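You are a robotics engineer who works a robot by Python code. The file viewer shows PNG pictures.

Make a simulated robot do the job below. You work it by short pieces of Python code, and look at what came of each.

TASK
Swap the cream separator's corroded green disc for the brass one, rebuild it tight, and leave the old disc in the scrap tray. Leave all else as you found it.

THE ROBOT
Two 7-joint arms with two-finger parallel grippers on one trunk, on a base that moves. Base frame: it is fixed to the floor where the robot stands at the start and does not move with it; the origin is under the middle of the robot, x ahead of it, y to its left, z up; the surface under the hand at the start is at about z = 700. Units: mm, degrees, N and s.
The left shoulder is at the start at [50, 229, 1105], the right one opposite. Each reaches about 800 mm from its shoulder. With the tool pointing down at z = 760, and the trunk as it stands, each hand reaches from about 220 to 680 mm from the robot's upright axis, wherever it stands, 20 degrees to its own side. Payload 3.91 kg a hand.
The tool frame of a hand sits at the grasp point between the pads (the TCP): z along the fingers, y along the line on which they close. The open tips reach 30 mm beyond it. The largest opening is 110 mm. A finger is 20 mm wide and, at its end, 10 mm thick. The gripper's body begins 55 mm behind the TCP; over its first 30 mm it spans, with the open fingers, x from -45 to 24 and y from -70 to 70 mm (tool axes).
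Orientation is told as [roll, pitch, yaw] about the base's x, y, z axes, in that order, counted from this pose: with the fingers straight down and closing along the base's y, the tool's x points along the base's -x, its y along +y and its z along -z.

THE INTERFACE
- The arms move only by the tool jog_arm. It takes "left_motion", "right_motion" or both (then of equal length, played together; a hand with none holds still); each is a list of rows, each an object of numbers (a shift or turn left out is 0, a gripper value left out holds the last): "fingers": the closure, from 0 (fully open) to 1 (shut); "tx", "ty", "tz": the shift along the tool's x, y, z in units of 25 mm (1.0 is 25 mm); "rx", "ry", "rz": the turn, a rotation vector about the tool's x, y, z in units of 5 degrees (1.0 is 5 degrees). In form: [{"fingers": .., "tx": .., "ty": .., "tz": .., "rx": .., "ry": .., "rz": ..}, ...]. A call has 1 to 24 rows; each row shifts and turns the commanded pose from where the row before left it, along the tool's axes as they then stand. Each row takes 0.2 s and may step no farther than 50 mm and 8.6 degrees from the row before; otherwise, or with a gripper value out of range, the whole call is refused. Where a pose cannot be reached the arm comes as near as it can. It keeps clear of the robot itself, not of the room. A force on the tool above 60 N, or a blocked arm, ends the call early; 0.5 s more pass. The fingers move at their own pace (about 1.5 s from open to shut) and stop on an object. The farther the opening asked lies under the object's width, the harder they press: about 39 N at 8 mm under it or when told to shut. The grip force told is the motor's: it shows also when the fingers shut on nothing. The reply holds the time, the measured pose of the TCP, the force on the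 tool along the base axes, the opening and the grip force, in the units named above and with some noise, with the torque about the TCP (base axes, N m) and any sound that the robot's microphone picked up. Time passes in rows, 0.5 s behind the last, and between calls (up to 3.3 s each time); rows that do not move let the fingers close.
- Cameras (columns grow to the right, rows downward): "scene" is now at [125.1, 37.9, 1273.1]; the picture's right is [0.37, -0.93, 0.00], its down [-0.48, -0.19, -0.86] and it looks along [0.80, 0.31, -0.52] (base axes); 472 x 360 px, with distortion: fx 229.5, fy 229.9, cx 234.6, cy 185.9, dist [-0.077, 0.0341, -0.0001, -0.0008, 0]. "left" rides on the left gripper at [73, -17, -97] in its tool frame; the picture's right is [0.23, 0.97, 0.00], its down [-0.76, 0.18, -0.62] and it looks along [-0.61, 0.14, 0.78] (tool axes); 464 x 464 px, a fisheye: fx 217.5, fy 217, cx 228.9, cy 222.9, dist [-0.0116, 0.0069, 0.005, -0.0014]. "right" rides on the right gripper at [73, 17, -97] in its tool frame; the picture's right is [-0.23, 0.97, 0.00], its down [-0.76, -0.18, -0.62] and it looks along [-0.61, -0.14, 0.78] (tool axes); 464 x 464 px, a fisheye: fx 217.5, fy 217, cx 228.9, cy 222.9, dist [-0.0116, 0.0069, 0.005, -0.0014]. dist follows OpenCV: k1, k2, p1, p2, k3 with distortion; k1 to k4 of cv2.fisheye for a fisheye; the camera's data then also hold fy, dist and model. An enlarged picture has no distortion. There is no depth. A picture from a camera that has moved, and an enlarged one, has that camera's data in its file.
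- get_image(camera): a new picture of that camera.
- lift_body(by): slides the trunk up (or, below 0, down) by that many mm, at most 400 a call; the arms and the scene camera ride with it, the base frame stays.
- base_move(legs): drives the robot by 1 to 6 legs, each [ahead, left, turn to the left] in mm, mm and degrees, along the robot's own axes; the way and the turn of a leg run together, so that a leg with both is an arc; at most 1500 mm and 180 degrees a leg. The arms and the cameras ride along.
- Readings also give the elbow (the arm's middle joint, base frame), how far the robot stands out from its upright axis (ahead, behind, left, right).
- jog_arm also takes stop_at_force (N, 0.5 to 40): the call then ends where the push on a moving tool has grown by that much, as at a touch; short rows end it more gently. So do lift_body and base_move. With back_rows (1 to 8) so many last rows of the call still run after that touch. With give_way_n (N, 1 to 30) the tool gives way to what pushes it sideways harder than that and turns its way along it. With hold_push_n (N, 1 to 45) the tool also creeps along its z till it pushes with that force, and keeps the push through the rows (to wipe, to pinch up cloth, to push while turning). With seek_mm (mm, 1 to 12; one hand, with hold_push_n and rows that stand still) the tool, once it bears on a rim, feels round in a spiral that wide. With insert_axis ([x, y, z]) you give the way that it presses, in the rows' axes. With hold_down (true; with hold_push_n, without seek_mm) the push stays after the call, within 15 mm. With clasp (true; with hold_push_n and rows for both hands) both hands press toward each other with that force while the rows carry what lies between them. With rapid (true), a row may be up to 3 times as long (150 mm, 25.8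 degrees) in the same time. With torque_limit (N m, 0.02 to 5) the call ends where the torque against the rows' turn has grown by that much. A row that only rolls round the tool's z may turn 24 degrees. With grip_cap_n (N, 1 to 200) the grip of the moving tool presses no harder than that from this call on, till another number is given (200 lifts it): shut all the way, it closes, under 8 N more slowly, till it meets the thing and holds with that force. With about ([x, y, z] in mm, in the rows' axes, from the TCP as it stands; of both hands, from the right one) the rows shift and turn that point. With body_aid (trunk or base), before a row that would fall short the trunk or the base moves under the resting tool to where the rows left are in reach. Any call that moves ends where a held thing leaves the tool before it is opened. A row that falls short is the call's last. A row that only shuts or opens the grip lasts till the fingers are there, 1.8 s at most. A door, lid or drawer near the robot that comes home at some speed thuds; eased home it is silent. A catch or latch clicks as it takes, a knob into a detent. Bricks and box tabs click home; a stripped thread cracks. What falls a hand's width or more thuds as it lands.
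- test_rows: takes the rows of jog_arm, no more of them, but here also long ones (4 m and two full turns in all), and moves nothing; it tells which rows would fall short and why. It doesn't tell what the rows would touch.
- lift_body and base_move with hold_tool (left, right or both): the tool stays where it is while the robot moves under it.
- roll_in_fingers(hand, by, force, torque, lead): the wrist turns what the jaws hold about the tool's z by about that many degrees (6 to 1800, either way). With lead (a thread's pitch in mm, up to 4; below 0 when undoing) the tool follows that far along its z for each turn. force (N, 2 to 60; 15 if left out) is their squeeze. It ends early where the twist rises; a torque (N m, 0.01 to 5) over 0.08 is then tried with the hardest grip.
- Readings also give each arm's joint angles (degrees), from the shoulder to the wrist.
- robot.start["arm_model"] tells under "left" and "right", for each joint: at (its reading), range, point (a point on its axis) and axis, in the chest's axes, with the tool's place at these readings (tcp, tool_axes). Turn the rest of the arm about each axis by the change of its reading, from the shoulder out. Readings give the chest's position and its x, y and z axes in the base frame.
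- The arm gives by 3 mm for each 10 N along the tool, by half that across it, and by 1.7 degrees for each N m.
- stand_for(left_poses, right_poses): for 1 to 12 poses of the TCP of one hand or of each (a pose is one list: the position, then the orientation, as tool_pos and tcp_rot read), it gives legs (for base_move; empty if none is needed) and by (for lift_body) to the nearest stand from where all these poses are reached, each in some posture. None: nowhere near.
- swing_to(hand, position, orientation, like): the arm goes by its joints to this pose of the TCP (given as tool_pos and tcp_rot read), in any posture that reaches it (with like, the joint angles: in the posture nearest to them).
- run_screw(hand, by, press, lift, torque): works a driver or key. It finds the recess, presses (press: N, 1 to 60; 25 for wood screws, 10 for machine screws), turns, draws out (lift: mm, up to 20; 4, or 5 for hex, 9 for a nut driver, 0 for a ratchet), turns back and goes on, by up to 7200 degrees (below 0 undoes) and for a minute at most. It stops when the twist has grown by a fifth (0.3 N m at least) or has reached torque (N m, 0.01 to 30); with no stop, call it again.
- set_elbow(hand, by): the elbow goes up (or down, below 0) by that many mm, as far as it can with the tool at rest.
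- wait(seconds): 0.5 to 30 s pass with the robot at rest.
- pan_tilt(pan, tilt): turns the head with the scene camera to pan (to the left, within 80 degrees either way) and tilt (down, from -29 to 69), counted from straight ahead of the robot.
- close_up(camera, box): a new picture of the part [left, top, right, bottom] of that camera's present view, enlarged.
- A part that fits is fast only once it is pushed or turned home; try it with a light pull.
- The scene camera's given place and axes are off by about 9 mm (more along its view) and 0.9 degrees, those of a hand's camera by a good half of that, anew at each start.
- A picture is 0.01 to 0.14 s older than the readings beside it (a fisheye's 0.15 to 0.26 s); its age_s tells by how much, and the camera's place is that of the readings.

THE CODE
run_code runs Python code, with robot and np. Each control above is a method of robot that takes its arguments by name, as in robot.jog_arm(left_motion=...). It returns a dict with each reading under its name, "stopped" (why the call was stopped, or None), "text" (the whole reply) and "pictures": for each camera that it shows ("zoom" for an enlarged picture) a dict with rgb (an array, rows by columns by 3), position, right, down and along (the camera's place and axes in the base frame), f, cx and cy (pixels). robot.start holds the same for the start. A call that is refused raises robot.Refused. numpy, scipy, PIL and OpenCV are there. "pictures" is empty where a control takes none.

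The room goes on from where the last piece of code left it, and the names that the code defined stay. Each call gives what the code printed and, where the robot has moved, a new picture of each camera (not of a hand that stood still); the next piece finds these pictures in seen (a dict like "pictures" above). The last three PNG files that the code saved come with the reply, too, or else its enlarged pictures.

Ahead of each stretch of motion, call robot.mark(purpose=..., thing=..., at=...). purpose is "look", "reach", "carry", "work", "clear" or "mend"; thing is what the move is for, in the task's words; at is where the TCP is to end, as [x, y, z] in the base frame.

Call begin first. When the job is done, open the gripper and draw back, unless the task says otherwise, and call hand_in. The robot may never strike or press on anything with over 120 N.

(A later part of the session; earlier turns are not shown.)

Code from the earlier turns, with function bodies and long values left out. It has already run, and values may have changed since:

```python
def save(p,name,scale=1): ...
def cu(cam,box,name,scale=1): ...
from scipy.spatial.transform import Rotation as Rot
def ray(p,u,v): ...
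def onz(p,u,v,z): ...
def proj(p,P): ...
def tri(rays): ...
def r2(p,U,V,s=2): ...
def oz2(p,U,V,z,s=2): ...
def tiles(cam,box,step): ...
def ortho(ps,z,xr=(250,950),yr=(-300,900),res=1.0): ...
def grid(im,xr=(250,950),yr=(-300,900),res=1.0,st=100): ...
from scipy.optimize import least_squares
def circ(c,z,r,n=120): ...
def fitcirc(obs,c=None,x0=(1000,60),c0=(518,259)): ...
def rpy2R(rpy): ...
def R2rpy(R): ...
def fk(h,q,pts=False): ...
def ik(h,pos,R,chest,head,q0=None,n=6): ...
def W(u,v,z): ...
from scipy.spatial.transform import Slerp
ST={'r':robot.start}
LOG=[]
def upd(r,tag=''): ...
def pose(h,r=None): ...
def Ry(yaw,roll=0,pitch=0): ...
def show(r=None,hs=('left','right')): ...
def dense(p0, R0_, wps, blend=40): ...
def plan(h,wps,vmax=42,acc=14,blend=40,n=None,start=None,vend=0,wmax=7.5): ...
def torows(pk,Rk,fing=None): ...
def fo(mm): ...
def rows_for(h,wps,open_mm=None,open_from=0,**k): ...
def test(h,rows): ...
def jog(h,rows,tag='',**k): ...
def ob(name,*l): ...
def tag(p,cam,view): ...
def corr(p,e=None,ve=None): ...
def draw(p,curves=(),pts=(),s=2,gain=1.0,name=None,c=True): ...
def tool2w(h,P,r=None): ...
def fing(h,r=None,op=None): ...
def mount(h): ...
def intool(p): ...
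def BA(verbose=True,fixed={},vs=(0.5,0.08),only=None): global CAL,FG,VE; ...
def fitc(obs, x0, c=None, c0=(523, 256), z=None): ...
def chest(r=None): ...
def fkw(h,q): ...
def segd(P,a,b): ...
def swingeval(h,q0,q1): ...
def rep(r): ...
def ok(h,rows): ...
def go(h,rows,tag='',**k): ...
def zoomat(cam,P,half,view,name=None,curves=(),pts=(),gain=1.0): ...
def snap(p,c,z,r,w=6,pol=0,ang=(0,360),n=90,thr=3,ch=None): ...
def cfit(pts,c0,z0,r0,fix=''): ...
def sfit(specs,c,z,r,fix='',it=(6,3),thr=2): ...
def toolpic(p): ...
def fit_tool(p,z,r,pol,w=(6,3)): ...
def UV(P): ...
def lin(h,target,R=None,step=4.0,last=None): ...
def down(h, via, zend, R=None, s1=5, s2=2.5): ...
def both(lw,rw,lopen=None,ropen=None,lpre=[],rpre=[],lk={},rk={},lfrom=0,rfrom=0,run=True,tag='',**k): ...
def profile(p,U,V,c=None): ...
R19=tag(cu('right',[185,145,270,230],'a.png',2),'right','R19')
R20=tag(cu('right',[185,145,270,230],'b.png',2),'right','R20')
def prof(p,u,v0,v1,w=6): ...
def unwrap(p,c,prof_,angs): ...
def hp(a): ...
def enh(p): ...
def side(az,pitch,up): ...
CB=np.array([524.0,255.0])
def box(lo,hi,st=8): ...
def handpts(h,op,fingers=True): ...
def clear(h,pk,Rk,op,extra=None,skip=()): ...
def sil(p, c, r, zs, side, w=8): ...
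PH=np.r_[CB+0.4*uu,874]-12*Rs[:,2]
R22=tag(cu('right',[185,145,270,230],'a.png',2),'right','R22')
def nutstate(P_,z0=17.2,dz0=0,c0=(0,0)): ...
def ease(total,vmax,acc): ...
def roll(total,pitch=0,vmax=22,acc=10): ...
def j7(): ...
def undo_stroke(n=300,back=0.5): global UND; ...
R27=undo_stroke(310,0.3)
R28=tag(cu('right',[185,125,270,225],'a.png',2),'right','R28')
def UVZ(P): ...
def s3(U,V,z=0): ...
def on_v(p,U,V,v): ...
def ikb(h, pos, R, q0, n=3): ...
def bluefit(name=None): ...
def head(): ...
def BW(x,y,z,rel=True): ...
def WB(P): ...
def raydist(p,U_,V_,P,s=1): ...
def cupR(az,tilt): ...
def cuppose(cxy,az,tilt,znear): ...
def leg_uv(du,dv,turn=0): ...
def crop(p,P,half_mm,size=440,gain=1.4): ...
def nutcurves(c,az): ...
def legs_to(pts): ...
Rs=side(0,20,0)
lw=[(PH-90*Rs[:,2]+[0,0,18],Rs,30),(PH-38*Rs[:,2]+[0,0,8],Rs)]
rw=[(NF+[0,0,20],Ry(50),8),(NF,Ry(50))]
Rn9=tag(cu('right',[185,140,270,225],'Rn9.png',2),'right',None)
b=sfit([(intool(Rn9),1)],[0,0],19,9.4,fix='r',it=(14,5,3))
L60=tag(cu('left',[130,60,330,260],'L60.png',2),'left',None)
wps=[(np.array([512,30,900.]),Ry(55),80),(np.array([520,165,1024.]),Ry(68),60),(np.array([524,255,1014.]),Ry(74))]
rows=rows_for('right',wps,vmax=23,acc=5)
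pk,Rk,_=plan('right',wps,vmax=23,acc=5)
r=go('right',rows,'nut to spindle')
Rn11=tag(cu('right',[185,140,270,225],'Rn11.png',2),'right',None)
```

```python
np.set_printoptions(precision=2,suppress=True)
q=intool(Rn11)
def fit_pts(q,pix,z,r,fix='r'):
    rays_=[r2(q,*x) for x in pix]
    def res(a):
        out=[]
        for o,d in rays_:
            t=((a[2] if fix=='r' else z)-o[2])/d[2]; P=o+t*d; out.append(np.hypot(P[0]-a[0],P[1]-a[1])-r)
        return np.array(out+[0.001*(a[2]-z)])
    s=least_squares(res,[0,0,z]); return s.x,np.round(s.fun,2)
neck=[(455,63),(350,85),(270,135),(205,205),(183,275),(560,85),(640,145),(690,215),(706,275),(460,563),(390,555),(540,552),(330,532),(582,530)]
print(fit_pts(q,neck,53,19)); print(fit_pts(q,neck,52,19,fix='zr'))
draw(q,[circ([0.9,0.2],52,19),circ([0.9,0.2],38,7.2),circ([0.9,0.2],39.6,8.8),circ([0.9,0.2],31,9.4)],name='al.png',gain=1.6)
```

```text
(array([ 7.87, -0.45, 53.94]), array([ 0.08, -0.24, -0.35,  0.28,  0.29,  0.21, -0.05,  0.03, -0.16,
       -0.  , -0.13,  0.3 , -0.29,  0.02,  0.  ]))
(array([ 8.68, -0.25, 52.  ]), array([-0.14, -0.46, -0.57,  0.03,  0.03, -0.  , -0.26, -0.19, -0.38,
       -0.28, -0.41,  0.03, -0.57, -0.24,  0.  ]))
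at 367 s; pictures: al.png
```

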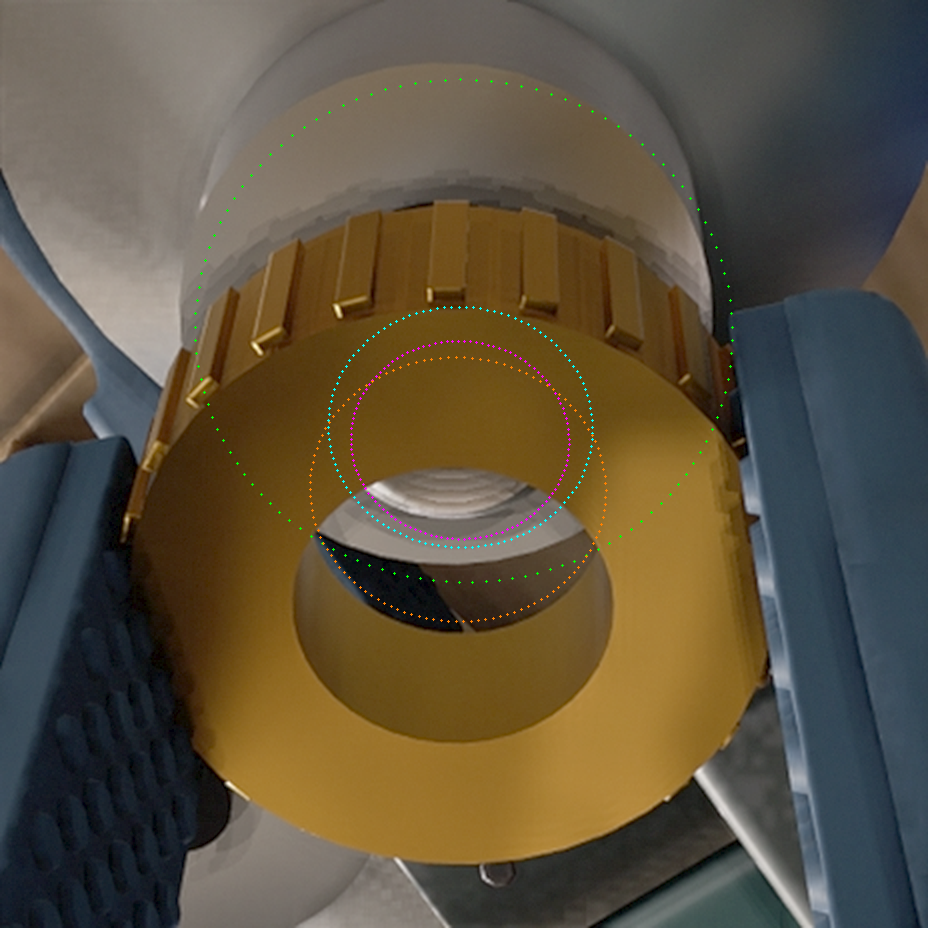

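```python
qc=corr(q)
print(fit_pts(qc,neck,53,19)); print(fit_pts(qc,neck,53,19,fix='zr'))
sp=[(370,486),(400,506),(455,518),(505,508),(530,488)]
print(fit_pts(qc,sp,39,7.2,fix='zr'))
bot=[(318,535),(370,600),(465,632),(550,600),(597,535)]
print(fit_pts(qc,bot,31,9.4,fix='zr'))
for P_,nm in [(R19,'R19'),(R27,'R27'),(R28,'R28')]:
    print(nm,sfit([(intool(P_),1)],[0,0],17,9.4,fix='r',it=(14,5,3)))
p,R=pose('right'); print(R.T@(np.r_[CB,960]-p))
```

```text
(array([ 1.09, -0.92, 54.93]), array([ 0.13, -0.23, -0.38,  0.22,  0.23,  0.27, -0.02,  0.01, -0.22,
        0.02, -0.08,  0.28, -0.23, -0.04,  0.  ]))
(array([ 1.92, -0.7 , 53.  ]), array([-0.08, -0.44, -0.6 , -0.03, -0.03,  0.06, -0.23, -0.21, -0.44,
       -0.25, -0.36,  0.  , -0.51, -0.3 ,  0.  ]))
(array([ 1.97, -0.17, 39.  ]), array([ 0.05, -0.04, -0.06,  0.11, -0.04,  0.  ]))
(array([ 0.3 ,  0.05, 31.  ]), array([-0.09, -0.15,  0.23, -0.07, -0.15,  0.  ]))
R19 (array([ 0.01,  0.2 , 17.15,  9.4 ]), 'n=90 med=0.00 in=1.00')
R27 (array([ 0.85,  0.2 , 16.71,  9.4 ]), 'n=80 med=0.01 in=1.00')
R28 (array([ 0.75,  0.18, 16.81,  9.4 ]), 'n=71 med=0.02 in=1.00')
[ 1.09 -0.33 53.1 ]
at 367 s; pictures: none, as the robot has not moved
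```

```python
p,R=pose('right'); via=p+R@np.array([1.1,-0.4,5.0])
rows=down('right',via,997,R=Ry(74),s1=2.5,s2=1.4)
r=go('right',rows,'nut on spindle',stop_at_force=3); show(r)
Rn12=tag(cu('right',[185,140,270,225],'Rn12.png',2),'right',None)
print(nutstate(Rn12,dz0=10)); print(nutstate(R27,dz0=10))
```

```text
t 369.2 stopped: stopped in row 9 (right hand): the force on the tool changed by as much as was asked; the commanded pose now lies on the row's line, as far along as the tool got
  left [523.8, 265.8, 878.1] [0.1, -70.2, -80.0] F [-0.5, -0.1, -0.1] T [-0.08, -0.01, -0.01] open 88.8 g 38.5 q [58.6, 44.0, -84.7, 107.8, 126.1, -26.2, -69.0]
  right [525.3, 254.5, 1001.1] [0.0, 0.1, 74.2] F [0.1, 0.6, 0.6] T [-0.01, -0.02, 0.01] open 35.7 g 22.7 q [92.9, 18.9, -80.2, 102.9, -84.8, 99.9, -160.1]
  chest [132.2, 206.8, 1119.0] ["right joints allow a turn about the tool's z of: [360.0, -10.0]", "stopped in row 9 (right hand): the force on the tool changed by as much as was asked; the commanded pose now lies on the row's line, as far along as the tool got"]
([1.0, 0.21, 16.91, 9.4], 'n=83 med=0.01 in=1.00', np.float64(10.33), 'n=34 med=0.03 in=1.00')
([0.86, 0.2, 16.71, 9.4], 'n=80 med=0.01 in=1.00', np.float64(10.73), 'n=37 med=0.05 in=1.00')
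at 369 s; pictures: scene, right, Rn12.png
```

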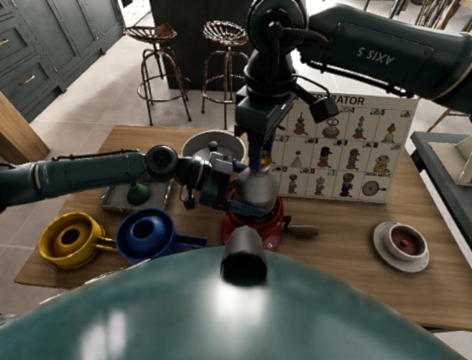

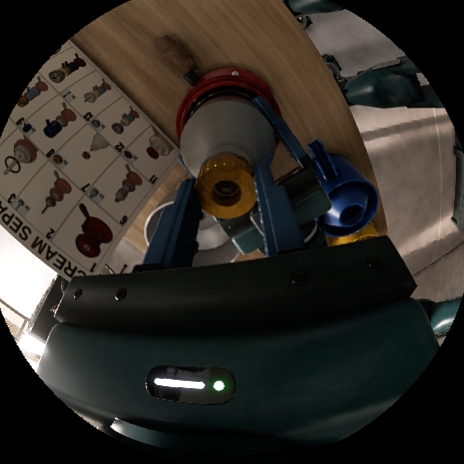

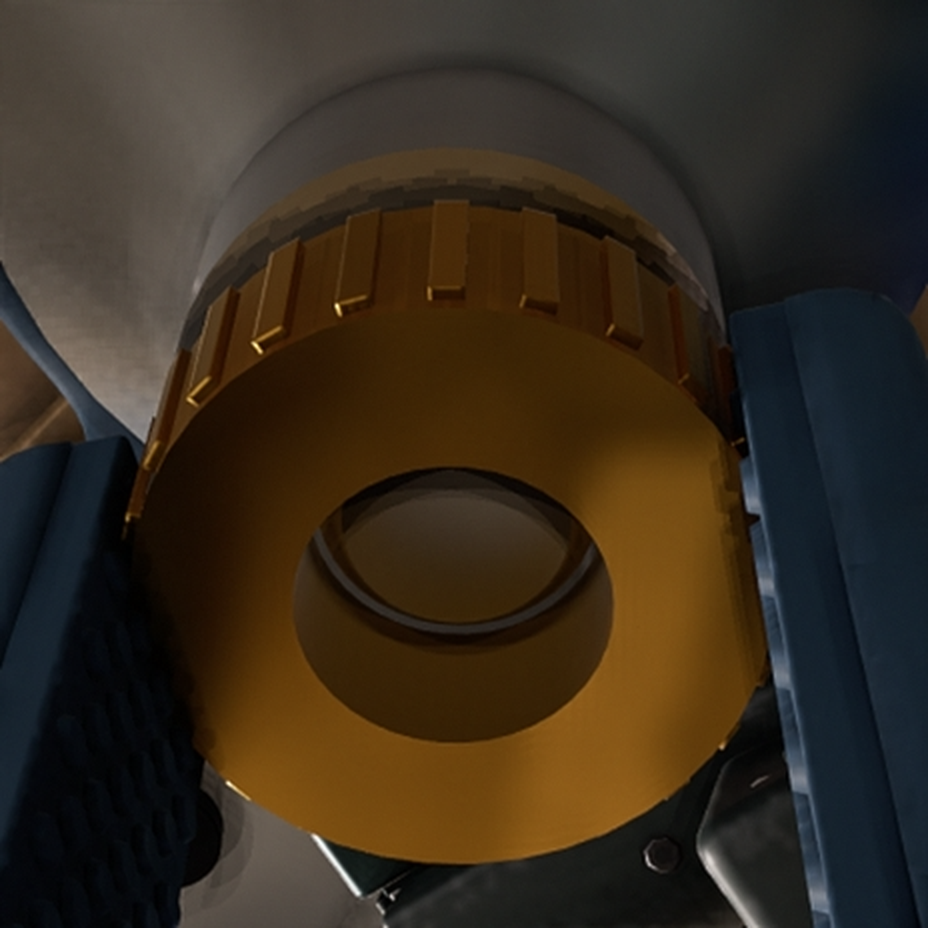

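```python
robot.mark(purpose='work',thing='bowl nut',at=[524.,255.,992.])
rows=[{'tz':1.2/25}]+roll(322,2.5,vmax=22,acc=8); print(len(rows))
r=go('right',rows,'screw1',torque_limit=0.25); show(r)
Rn13=tag(cu('right',[185,140,270,225],'Rn13.png',2),'right',None)
print(nutstate(Rn13,dz0=8.5))
```

```text
19
t 373.4 stopped: None
  left [523.8, 265.9, 878.1] [0.1, -70.2, -80.0] F [-0.5, -0.3, 0.6] T [-0.01, -0.02, 0.01] open 88.8 g 38.6 q [58.5, 44.0, -84.6, 107.7, 126.1, -26.2, -69.0]
  right [524.8, 255.4, 999.6] [0.0, 0.1, 112.2] F [0.1, 0.0, 0.8] T [-0.01, 0.02, 0.08] open 35.7 g 21.9 q [105.6, 19.5, -94.8, 103.0, -75.5, 87.3, 159.8]
  chest [132.2, 206.9, 1119.5] ["right joints allow a turn about the tool's z of: [10.0, -330.0]"]
([1.04, 0.21, 16.85, 9.4], 'n=74 med=0.01 in=1.00', np.float64(8.0), 'n=40 med=0.01 in=1.00')
at 373 s; pictures: scene, right, Rn13.png
```

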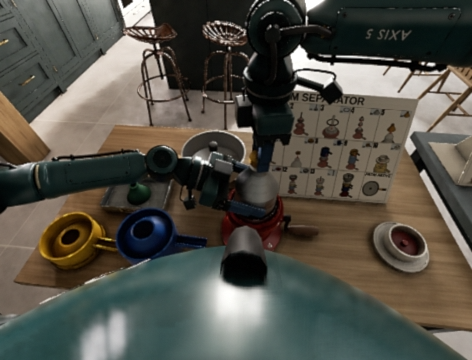

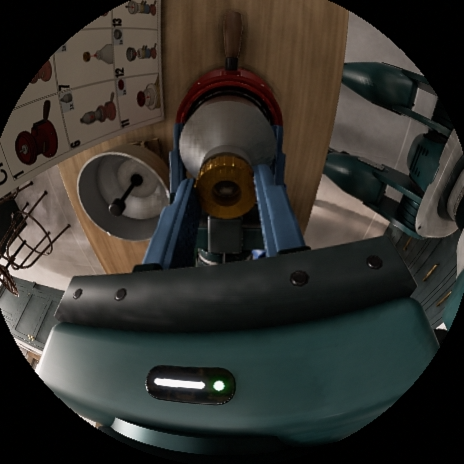

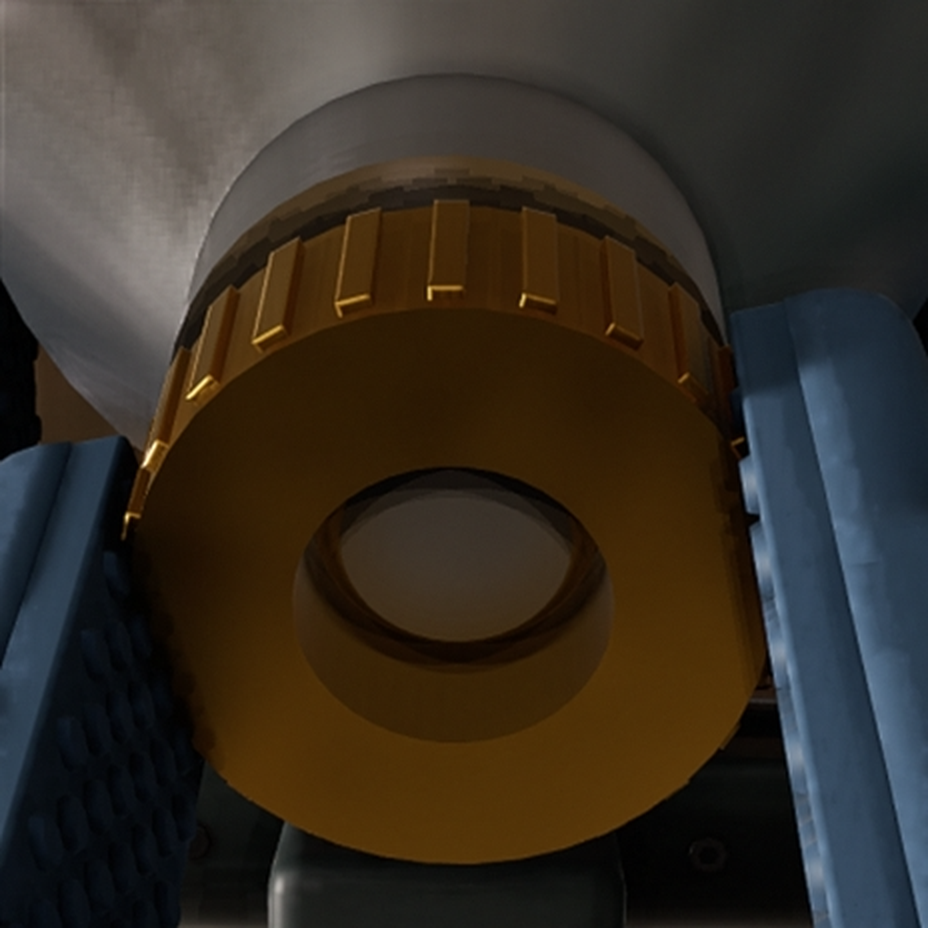

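```python
DEP=8.0
def do_stroke(n=322,tl=0.3,vmax=22):
    global DEP
    r=go('right',[{'fingers':fo(48)}]+roll(-160-j7())+[{'fingers':1.0}],'rewind',grip_cap_n=200); show(hs=['right'])
    if r['stopped']: return None
    r=go('right',roll(n,2.5,vmax=vmax,acc=8),'screw',torque_limit=tl); show()
    P_=tag(cu('right',[185,140,270,225],'a.png',2),'right',None)
    s=nutstate(P_,z0=17,c0=(1,0),dz0=max(0,DEP-n/360*2.5)); print(s); DEP=float(s[2])
    return P_
Rn14=do_stroke()
if not ST['r']['stopped'] and 5<DEP<6.5: Rn15=do_stroke()
```

```text
t 378.5 stopped: None
  right [524.8, 254.9, 999.2] [0.2, 0.1, 71.9] F [0.4, -0.2, -0.4] T [-0.04, -0.04, 0.04] open 35.3 g 37.3 q [92.6, 19.0, -80.0, 103.0, -85.0, 100.0, -157.8]
  chest [131.1, 207.6, 1117.6] ["right joints allow a turn about the tool's z of: [330.0, -10.0]"]
t 382.5 stopped: None
  left [523.9, 266.0, 878.2] [0.0, -70.3, -79.9] F [-0.5, 0.7, -0.5] T [-0.04, -0.01, -0.03] open 88.8 g 38.1 q [58.3, 43.9, -84.5, 107.6, 126.3, -26.3, -69.4]
  right [525.7, 254.4, 995.1] [0.2, 0.1, 109.9] F [0.9, -2.5, -1.0] T [-0.07, -0.02, 0.02] open 35.3 g 36.9 q [104.8, 19.4, -94.5, 102.9, -76.2, 87.6, 162.3]
  chest [131.6, 207.0, 1121.1] ["right joints allow a turn about the tool's z of: [10.0, -330.0]"]
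([0.56, 0.21, 16.47, 9.4], 'n=72 med=0.01 in=1.00', np.float64(5.78), 'n=40 med=0.01 in=1.00')
t 387.3 stopped: None
  right [525.8, 255.2, 996.0] [0.0, 0.0, 72.5] F [-0.1, 0.1, -0.6] T [0.03, 0.01, -0.02] open 35.3 g 38.9 q [92.4, 18.9, -80.1, 103.0, -85.4, 99.9, -158.1]
  chest [131.1, 207.1, 1118.2] ["right joints allow a turn about the tool's z of: [330.0, -10.0]"]
t 391.7 stopped: None
  left [523.9, 266.0, 878.1] [0.1, -70.4, -80.1] F [-0.5, 0.6, 0.3] T [0.03, 0.02, -0.01] open 88.8 g 38.6 q [58.9, 44.1, -84.7, 108.0, 126.1, -26.2, -68.6]
  right [524.3, 255.9, 995.4] [0.0, 0.2, 110.3] F [-0.1, 0.0, 0.0] T [0.0, -0.02, 0.02] open 35.7 g 38.9 q [105.3, 19.5, -94.6, 103.1, -75.9, 87.4, 162.0]
  chest [129.9, 208.1, 1116.2] ["right joints allow a turn about the tool's z of: [10.0, -330.0]"]
([1.23, 0.19, 17.46, 9.4], 'n=77 med=0.02 in=1.00', np.float64(3.52), 'n=40 med=0.01 in=1.00')
at 392 s; pictures: scene, right, a.png
```

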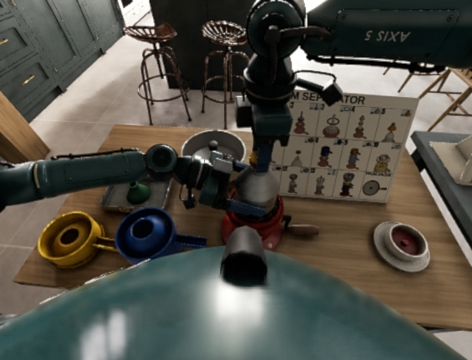

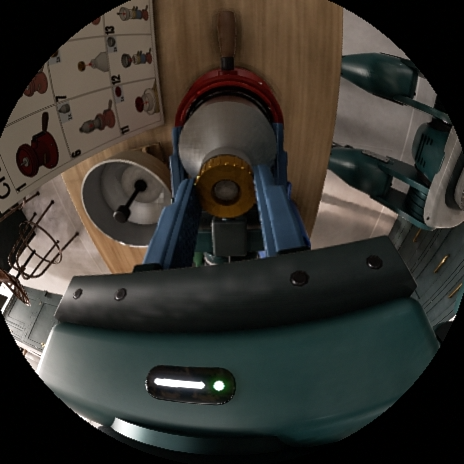

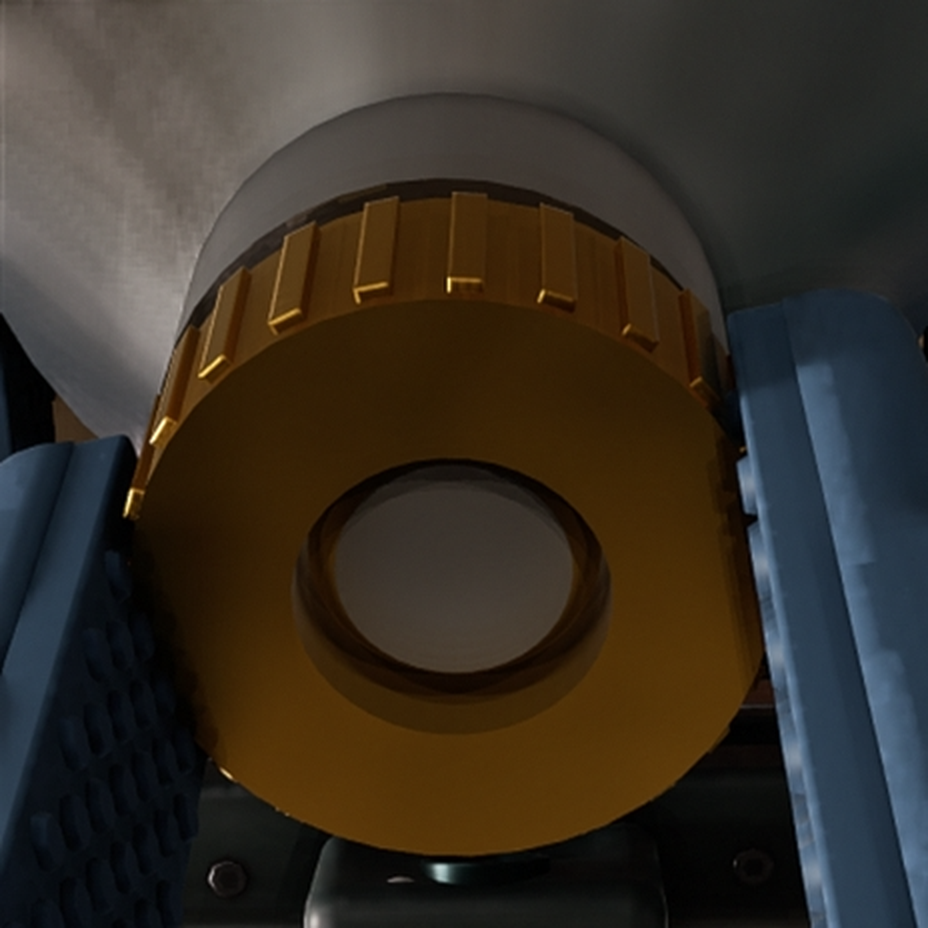

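```python
Rn16=do_stroke()
print('ref',nutstate(R19),nutstate(R20),nutstate(R22))
for i in (28,29,30,33): print(LOG[i][0],LOG[i][1]['right_ft_torque'],LOG[i][1]['right_tcp_rot'],LOG[i][1]['left_ft_torque'],LOG[i][1]['stopped'])
```

```text
t 397.2 stopped: None
  right [523.9, 255.1, 997.8] [0.2, 0.2, 72.2] F [1.1, -0.3, 2.6] T [-0.02, 0.0, -0.02] open 35.7 g 38.6 q [92.2, 18.9, -80.0, 102.9, -85.3, 100.0, -158.1]
  chest [130.8, 207.2, 1119.4] ["right joints allow a turn about the tool's z of: [330.0, -10.0]"]
t 401.3 stopped: None
  left [523.9, 266.0, 878.1] [0.1, -70.4, -80.2] F [-0.7, 0.3, -0.5] T [-0.03, 0.04, 0.01] open 88.8 g 38.6 q [58.9, 44.1, -84.7, 108.0, 126.1, -26.2, -68.6]
  right [524.5, 255.3, 994.1] [0.1, 0.1, 109.8] F [0.8, 0.7, 1.1] T [-0.01, -0.05, 0.03] open 35.7 g 39.0 q [103.9, 19.6, -93.3, 103.0, -76.8, 88.6, 162.6]
  chest [131.9, 208.5, 1117.6] ["right joints allow a turn about the tool's z of: [10.0, -330.0]"]
([0.59, 0.18, 19.39, 9.4], 'n=85 med=0.03 in=1.00', np.float64(1.23), 'n=40 med=0.01 in=1.00')
ref ([0.0, 0.2, 17.16, 9.4], 'n=90 med=0.00 in=1.00', np.float64(0.15), 'n=40 med=0.01 in=1.00') ([0.01, 0.2, 17.15, 9.4], 'n=90 med=0.00 in=1.00', np.float64(0.16), 'n=40 med=0.01 in=1.00') ([-0.1, 0.17, 17.3, 9.4], 'n=88 med=0.01 in=1.00', np.float64(0.22), 'n=40 med=0.02 in=1.00')
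nut grip [0.0, 0.03, 0.02] [0.0, 0.0, 9.9] [0.0, 0.02, 0.0] None
nut feel [-0.01, -0.01, -0.05] [0.0, 0.0, 12.9] [0.04, -0.01, -0.01] None
nut stroke [-0.06, -0.01, -0.09] [0.0, 0.2, 71.1] [0.01, 0.0, -0.01] None
nut feel2 [-0.11, 0.01, -0.15] [-0.1, 0.3, 76.7] [0.13, 0.02, 0.17] None
at 401 s; pictures: scene, a.png
```

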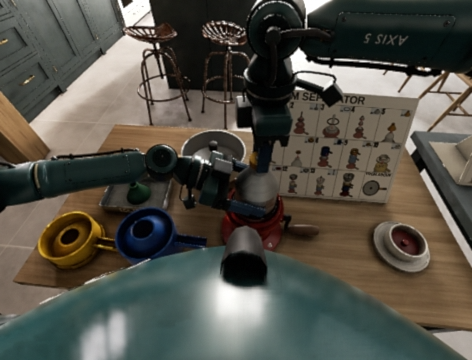

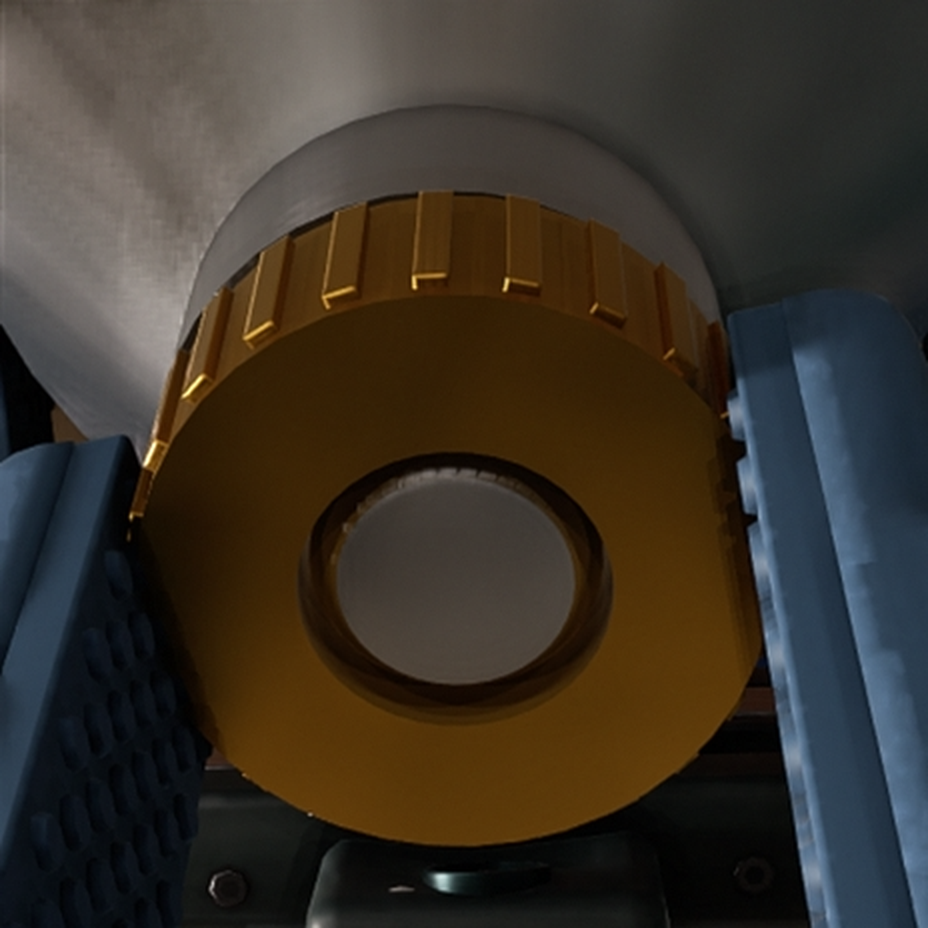

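```python
r=go('right',[{'fingers':fo(48)}]+roll(-250,pitch=-1.5*360/250)+[{'fingers':1.0}],'rewind',grip_cap_n=200); show(hs=['right'])
y0=j7()
if not r['stopped']:
    rows=[{'rz':d/5,'tz':d/360*2.5/25} for d in [6,14,20,20,20,17,13,10,7,5,4,4,3,3,3,3,3,3,3,3,3,3,3,3]]
    r=go('right',rows,'tighten',torque_limit=0.3); show(); print('turned',j7()-y0)
    Rn17=tag(cu('right',[185,140,270,225],'a.png',2),'right',None); print(nutstate(Rn17,z0=17.5,c0=(1,0),dz0=0))
```

```text
t 405.6 stopped: None
  right [524.5, 254.6, 991.2] [0.0, 0.1, 0.1] F [0.1, 0.2, 0.2] T [-0.02, 0.0, 0.01] open 35.8 g 39.1 q [92.7, 19.2, -81.8, 103.3, -85.3, 98.4, -85.8]
  chest [131.5, 207.3, 1121.8] ["right joints allow a turn about the tool's z of: [260.0, -80.0]"]
t 409.9 stopped: stopped in row 16 (right hand): the torque grew by the amount asked; the commanded pose is now the measured one
  left [523.8, 265.9, 878.0] [0.2, -70.2, -80.2] F [-0.5, -0.7, -0.1] T [0.09, 0.07, 0.24] open 88.8 g 38.6 q [58.7, 44.0, -84.5, 107.8, 126.2, -26.5, -68.9]
  right [525.1, 254.6, 992.0] [-0.1, 0.1, -149.5] F [0.3, 1.0, 0.1] T [-0.06, 0.02, -0.27] open 35.4 g 39.3 q [98.7, 19.8, -88.1, 103.3, -80.9, 92.6, 62.9]
  chest [130.7, 206.6, 1116.7] ["right joints allow a turn about the tool's z of: [110.0, -230.0]", 'stopped in row 16 (right hand): the torque grew by the amount asked; the commanded pose is now the measured one']
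turned 148.7
([0.18, 0.17, 17.51, 9.4], 'n=86 med=0.02 in=1.00', np.float64(0.17), 'n=40 med=0.01 in=1.00')
at 410 s; pictures: scene, right, a.png
```

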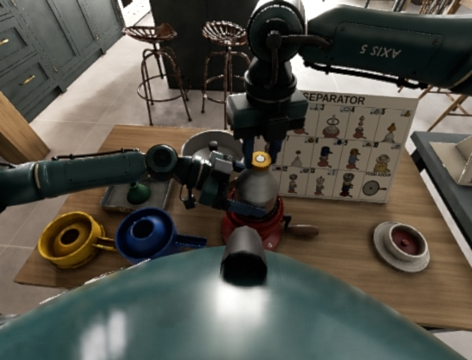

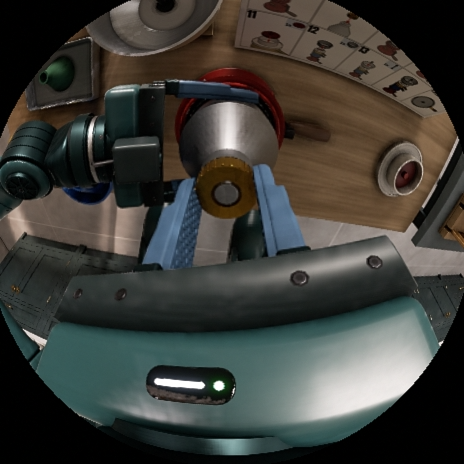

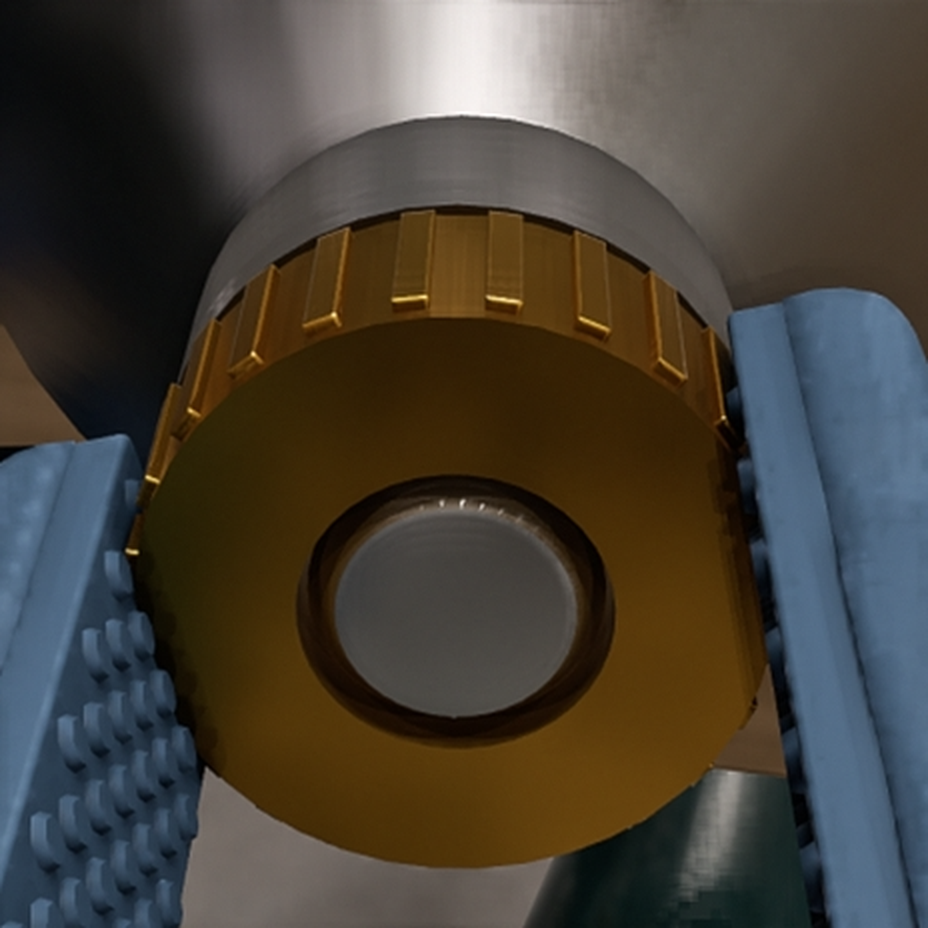

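```python
r=go('right',[{'rz':1.5/5}]*4+[{'tx':0.0}]*3,'snug',torque_limit=1.0); show(); print('turned',j7()-y0)
Rn18=tag(cu('right',[185,140,270,225],'a.png',2),'right',None); print(nutstate(Rn18,z0=17.5,c0=(1,0),dz0=0))
```

```text
t 411.4 stopped: None
  left [523.9, 265.8, 878.0] [0.2, -70.3, -81.2] F [0.5, 1.7, 0.0] T [0.02, 0.08, -0.36] open 88.8 g 37.7 q [58.5, 43.7, -84.0, 107.2, 126.8, -27.8, -69.8]
  right [525.1, 254.5, 991.9] [-0.1, 0.2, -154.4] F [-0.8, -0.8, -0.3] T [-0.03, -0.08, 0.34] open 35.4 g 39.0 q [98.9, 19.8, -88.3, 103.3, -80.8, 92.5, 67.8]
  chest [130.9, 206.6, 1116.6] ["right joints allow a turn about the tool's z of: [140.0, -240.0]"]
turned 153.6
([0.21, 0.17, 17.46, 9.4], 'n=86 med=0.02 in=1.00', np.float64(0.14), 'n=40 med=0.01 in=1.00')
at 411 s; pictures: scene, right, a.png
```

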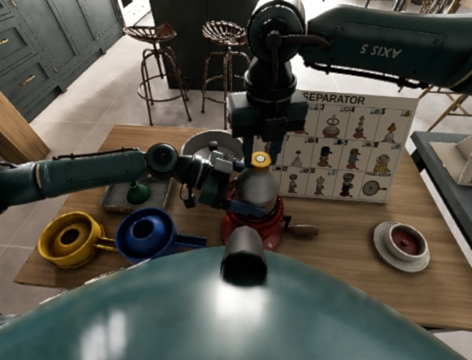

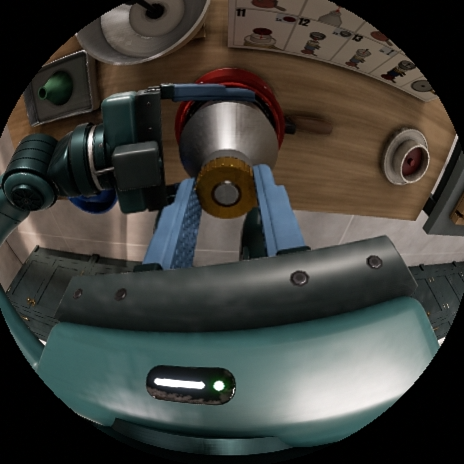

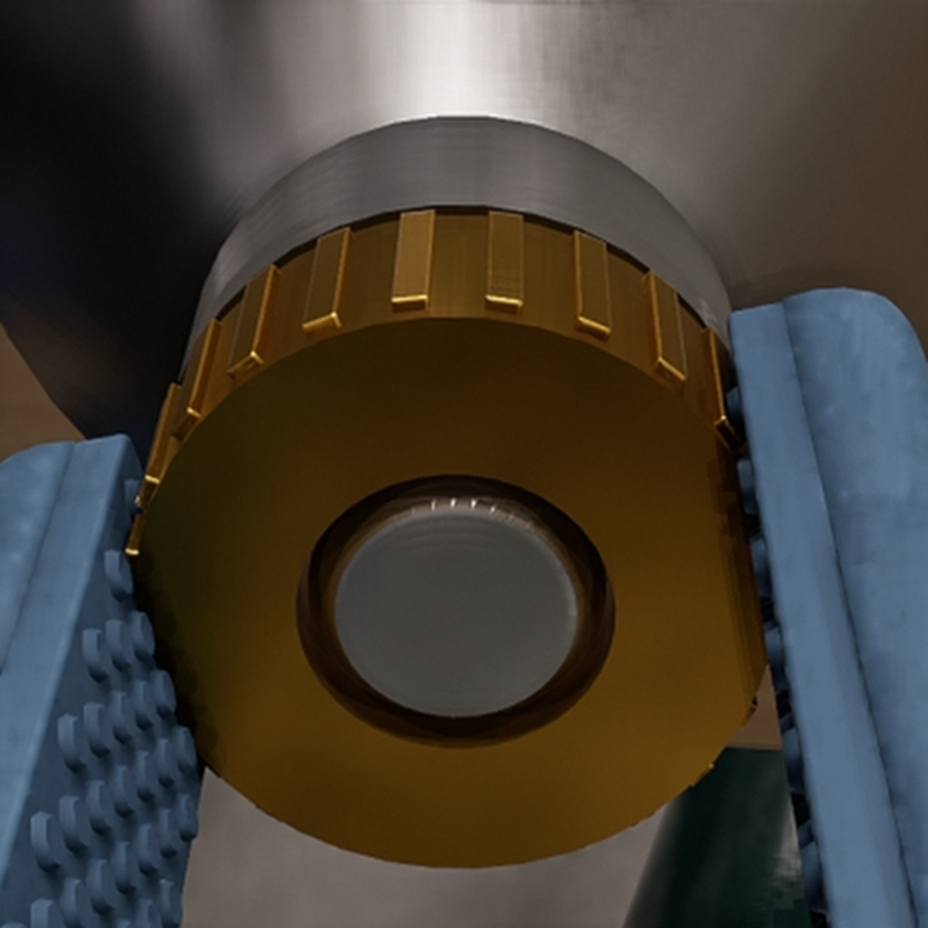

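```python
r=go('right',[{'rz':1.0/5}]*16+[{'tx':0.0}]*3,'snug2',torque_limit=0.3); show(); print('turned',j7()-y0)
Rn19=tag(cu('right',[185,140,270,225],'a.png',2),'right',None); print(nutstate(Rn19,z0=17.5,c0=(1,0),dz0=0))
```

```text
t 418.4 stopped: stopped in row 17 (right hand): the torque grew by the amount asked; the commanded pose is now the measured one
  left [523.2, 264.7, 879.0] [0.2, -70.4, -81.5] F [-0.9, 0.0, 0.9] T [0.06, -0.02, -0.05] open 88.7 g 38.3 q [58.4, 43.5, -83.8, 107.0, 126.9, -28.3, -70.1]
  right [524.9, 254.2, 991.9] [-0.1, 0.1, -170.0] F [-0.8, 0.2, -0.3] T [-0.03, 0.05, -0.01] open 35.4 g 38.9 q [99.5, 19.9, -88.9, 103.4, -80.4, 92.0, 83.4]
  chest [130.7, 206.6, 1116.7] ["right joints allow a turn about the tool's z of: [90.0, -250.0]", 'stopped in row 17 (right hand): the torque grew by the amount asked; the commanded pose is now the measured one']
turned 169.2
([0.21, 0.17, 17.39, 9.4], 'n=86 med=0.01 in=1.00', np.float64(0.06), 'n=40 med=0.01 in=1.00')
at 418 s; pictures: scene, right, a.png
```

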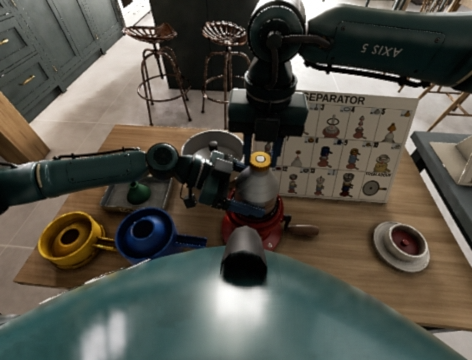

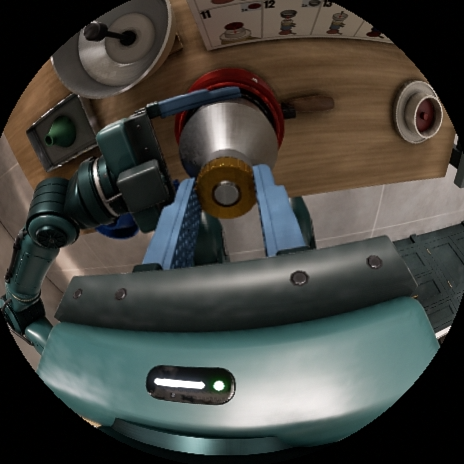

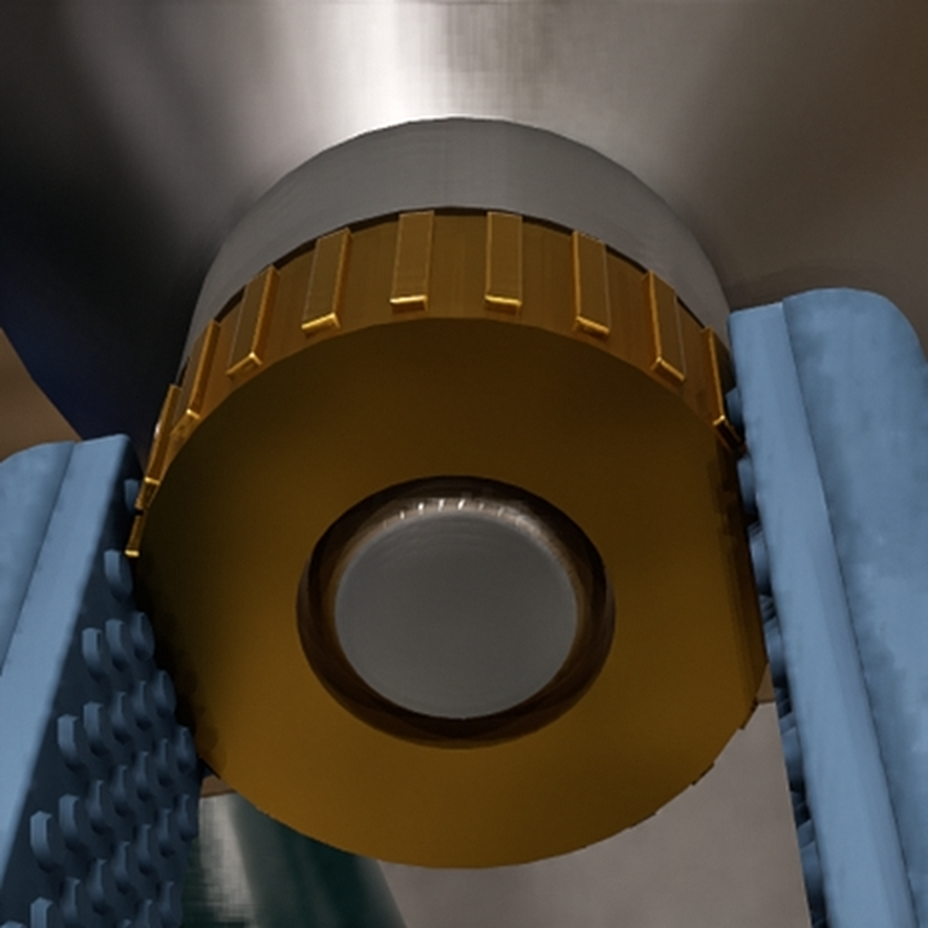

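```python
pl_,Rl_=pose('left'); pr_,Rr_=pose('right')
sl_=Slerp([0,1],Rot.from_matrix([Rs,Ry(10)]))
PBl=np.array([388.8,537.3,825.1])
lw=[(PH-45*Rs[:,2]+[0,0,10],Rs,20),(PH-130*Rs[:,2]+[0,0,38],sl_(0.15).as_matrix(),40),(np.array([425,520,945.]),sl_(0.8).as_matrix(),45),(PBl+[0,0,42],Ry(10))]
rw=[(pr_+[0,0,55],Ry(-160),25),(np.array([520,120,1070.]),Ry(-100),60),(np.array([550,-60,1020.]),Ry(-25))]
lk=dict(vmax=42,acc=14,wmax=8.2); rk=dict(vmax=42,acc=14,wmax=8.2)
pk,Rk,pr=plan('left',lw,**lk); print(len(pk),len(plan('right',rw,**rk)[0]))
print(np.round([np.r_[UVZ(p_+30*R_[:,2]),UVZ(p_+R_@[73,-17,-97]),x] for p_,R_,x in zip(pk,Rk,pr)]))
both(lw,rw,lopen=11,ropen=110,lfrom=2.0,rfrom=1.5,lpre=[{'fingers':0.0}],rpre=[{'fingers':fo(56)}],lk=lk,rk=rk,run=False)
```

```text
19 22
[[   1.  -19.  869.  -13.  126.  843.    0.]
 [   1.  -12.  873.  -14.  133.  847.    0.]
 [   1.    8.  884.  -15.  152.  858.    1.]
 [   1.   37.  901.  -20.  181.  879.    1.]
 [   3.   70.  923.  -32.  213.  911.    2.]
 [   1.  108.  940.  -45.  248.  937.    2.]
 [  -2.  127.  941.  -61.  262.  951.    2.]
 [  -5.  142.  939.  -75.  269.  963.    2.]
 [  -9.  159.  935.  -90.  276.  974.    2.]
 [ -14.  178.  932. -103.  283.  984.    2.]
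 [ -20.  197.  928. -115.  288.  994.    3.]
 [ -26.  216.  925. -124.  293. 1003.    3.]
 [ -32.  232.  921. -131.  293. 1012.    3.]
 [ -37.  245.  917. -135.  289. 1019.    3.]
 [ -44.  259.  911. -138.  286. 1022.    3.]
 [ -60.  282.  885. -148.  292. 1004.    3.]
 [ -73.  293.  858. -154.  288.  982.    4.]
 [ -81.  299.  843. -156.  285.  969.    4.]
 [ -84.  301.  837. -157.  284.  964.    4.]]
22 ['every row is in reach']
at 418 s; pictures: scene
```

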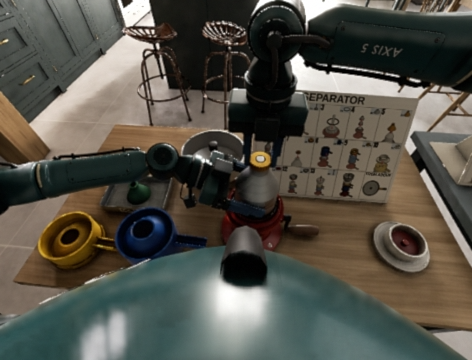

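```python
robot.mark(purpose='reach',thing='blue spout cover',at=[float(x) for x in PBl])
r=both(lw,rw,lopen=11,ropen=110,lfrom=2.0,rfrom=1.5,lpre=[{'fingers':0.0}],rpre=[{'fingers':fo(56)}],lk=lk,rk=rk,tag='to blue'); show(r)
L61=tag(cu('left',[60,50,260,250],'L61.png',2),'left',None)
b=sfit([(intool(L61),1,(-100,100))],[0.4,-63.6],57,61,fix='r',it=(12,6,3)); print(b)
draw(intool(L61),[circ(b[0][:2],b[0][2],61),circ(b[0][:2],b[0][2],65)],name='L61.png',gain=1.5)
S62=zoomat('scene',np.array([524,255,930.]),50,None,name='S62.png')
```

```text
22 ['every row is in reach']
t 423.4 stopped: None
  left [390.0, 537.0, 866.5] [0.0, -0.2, 9.9] F [0.3, 0.3, -0.2] T [0.01, -0.06, 0.06] open 11.4 g 0.1 q [81.8, 76.5, -96.1, 134.5, 78.5, -81.3, 59.4]
  right [550.8, -60.2, 1020.1] [0.2, 0.1, -24.9] F [-0.1, 0.6, 0.1] T [-0.02, 0.01, 0.03] open 109.8 g 0.3 q [92.0, 74.8, -74.7, 118.0, -81.1, 104.7, -100.9]
  chest [131.7, 208.0, 1121.5] ["left joints allow a turn about the tool's z of: [230.0, -110.0]", "right joints allow a turn about the tool's z of: [270.0, -70.0]"]
(array([  2.99, -64.63,  58.42,  61.  ]), 'n=90 med=0.08 in=1.00')
at 423 s; pictures: scene, right, left, L61.png, S62.png
```

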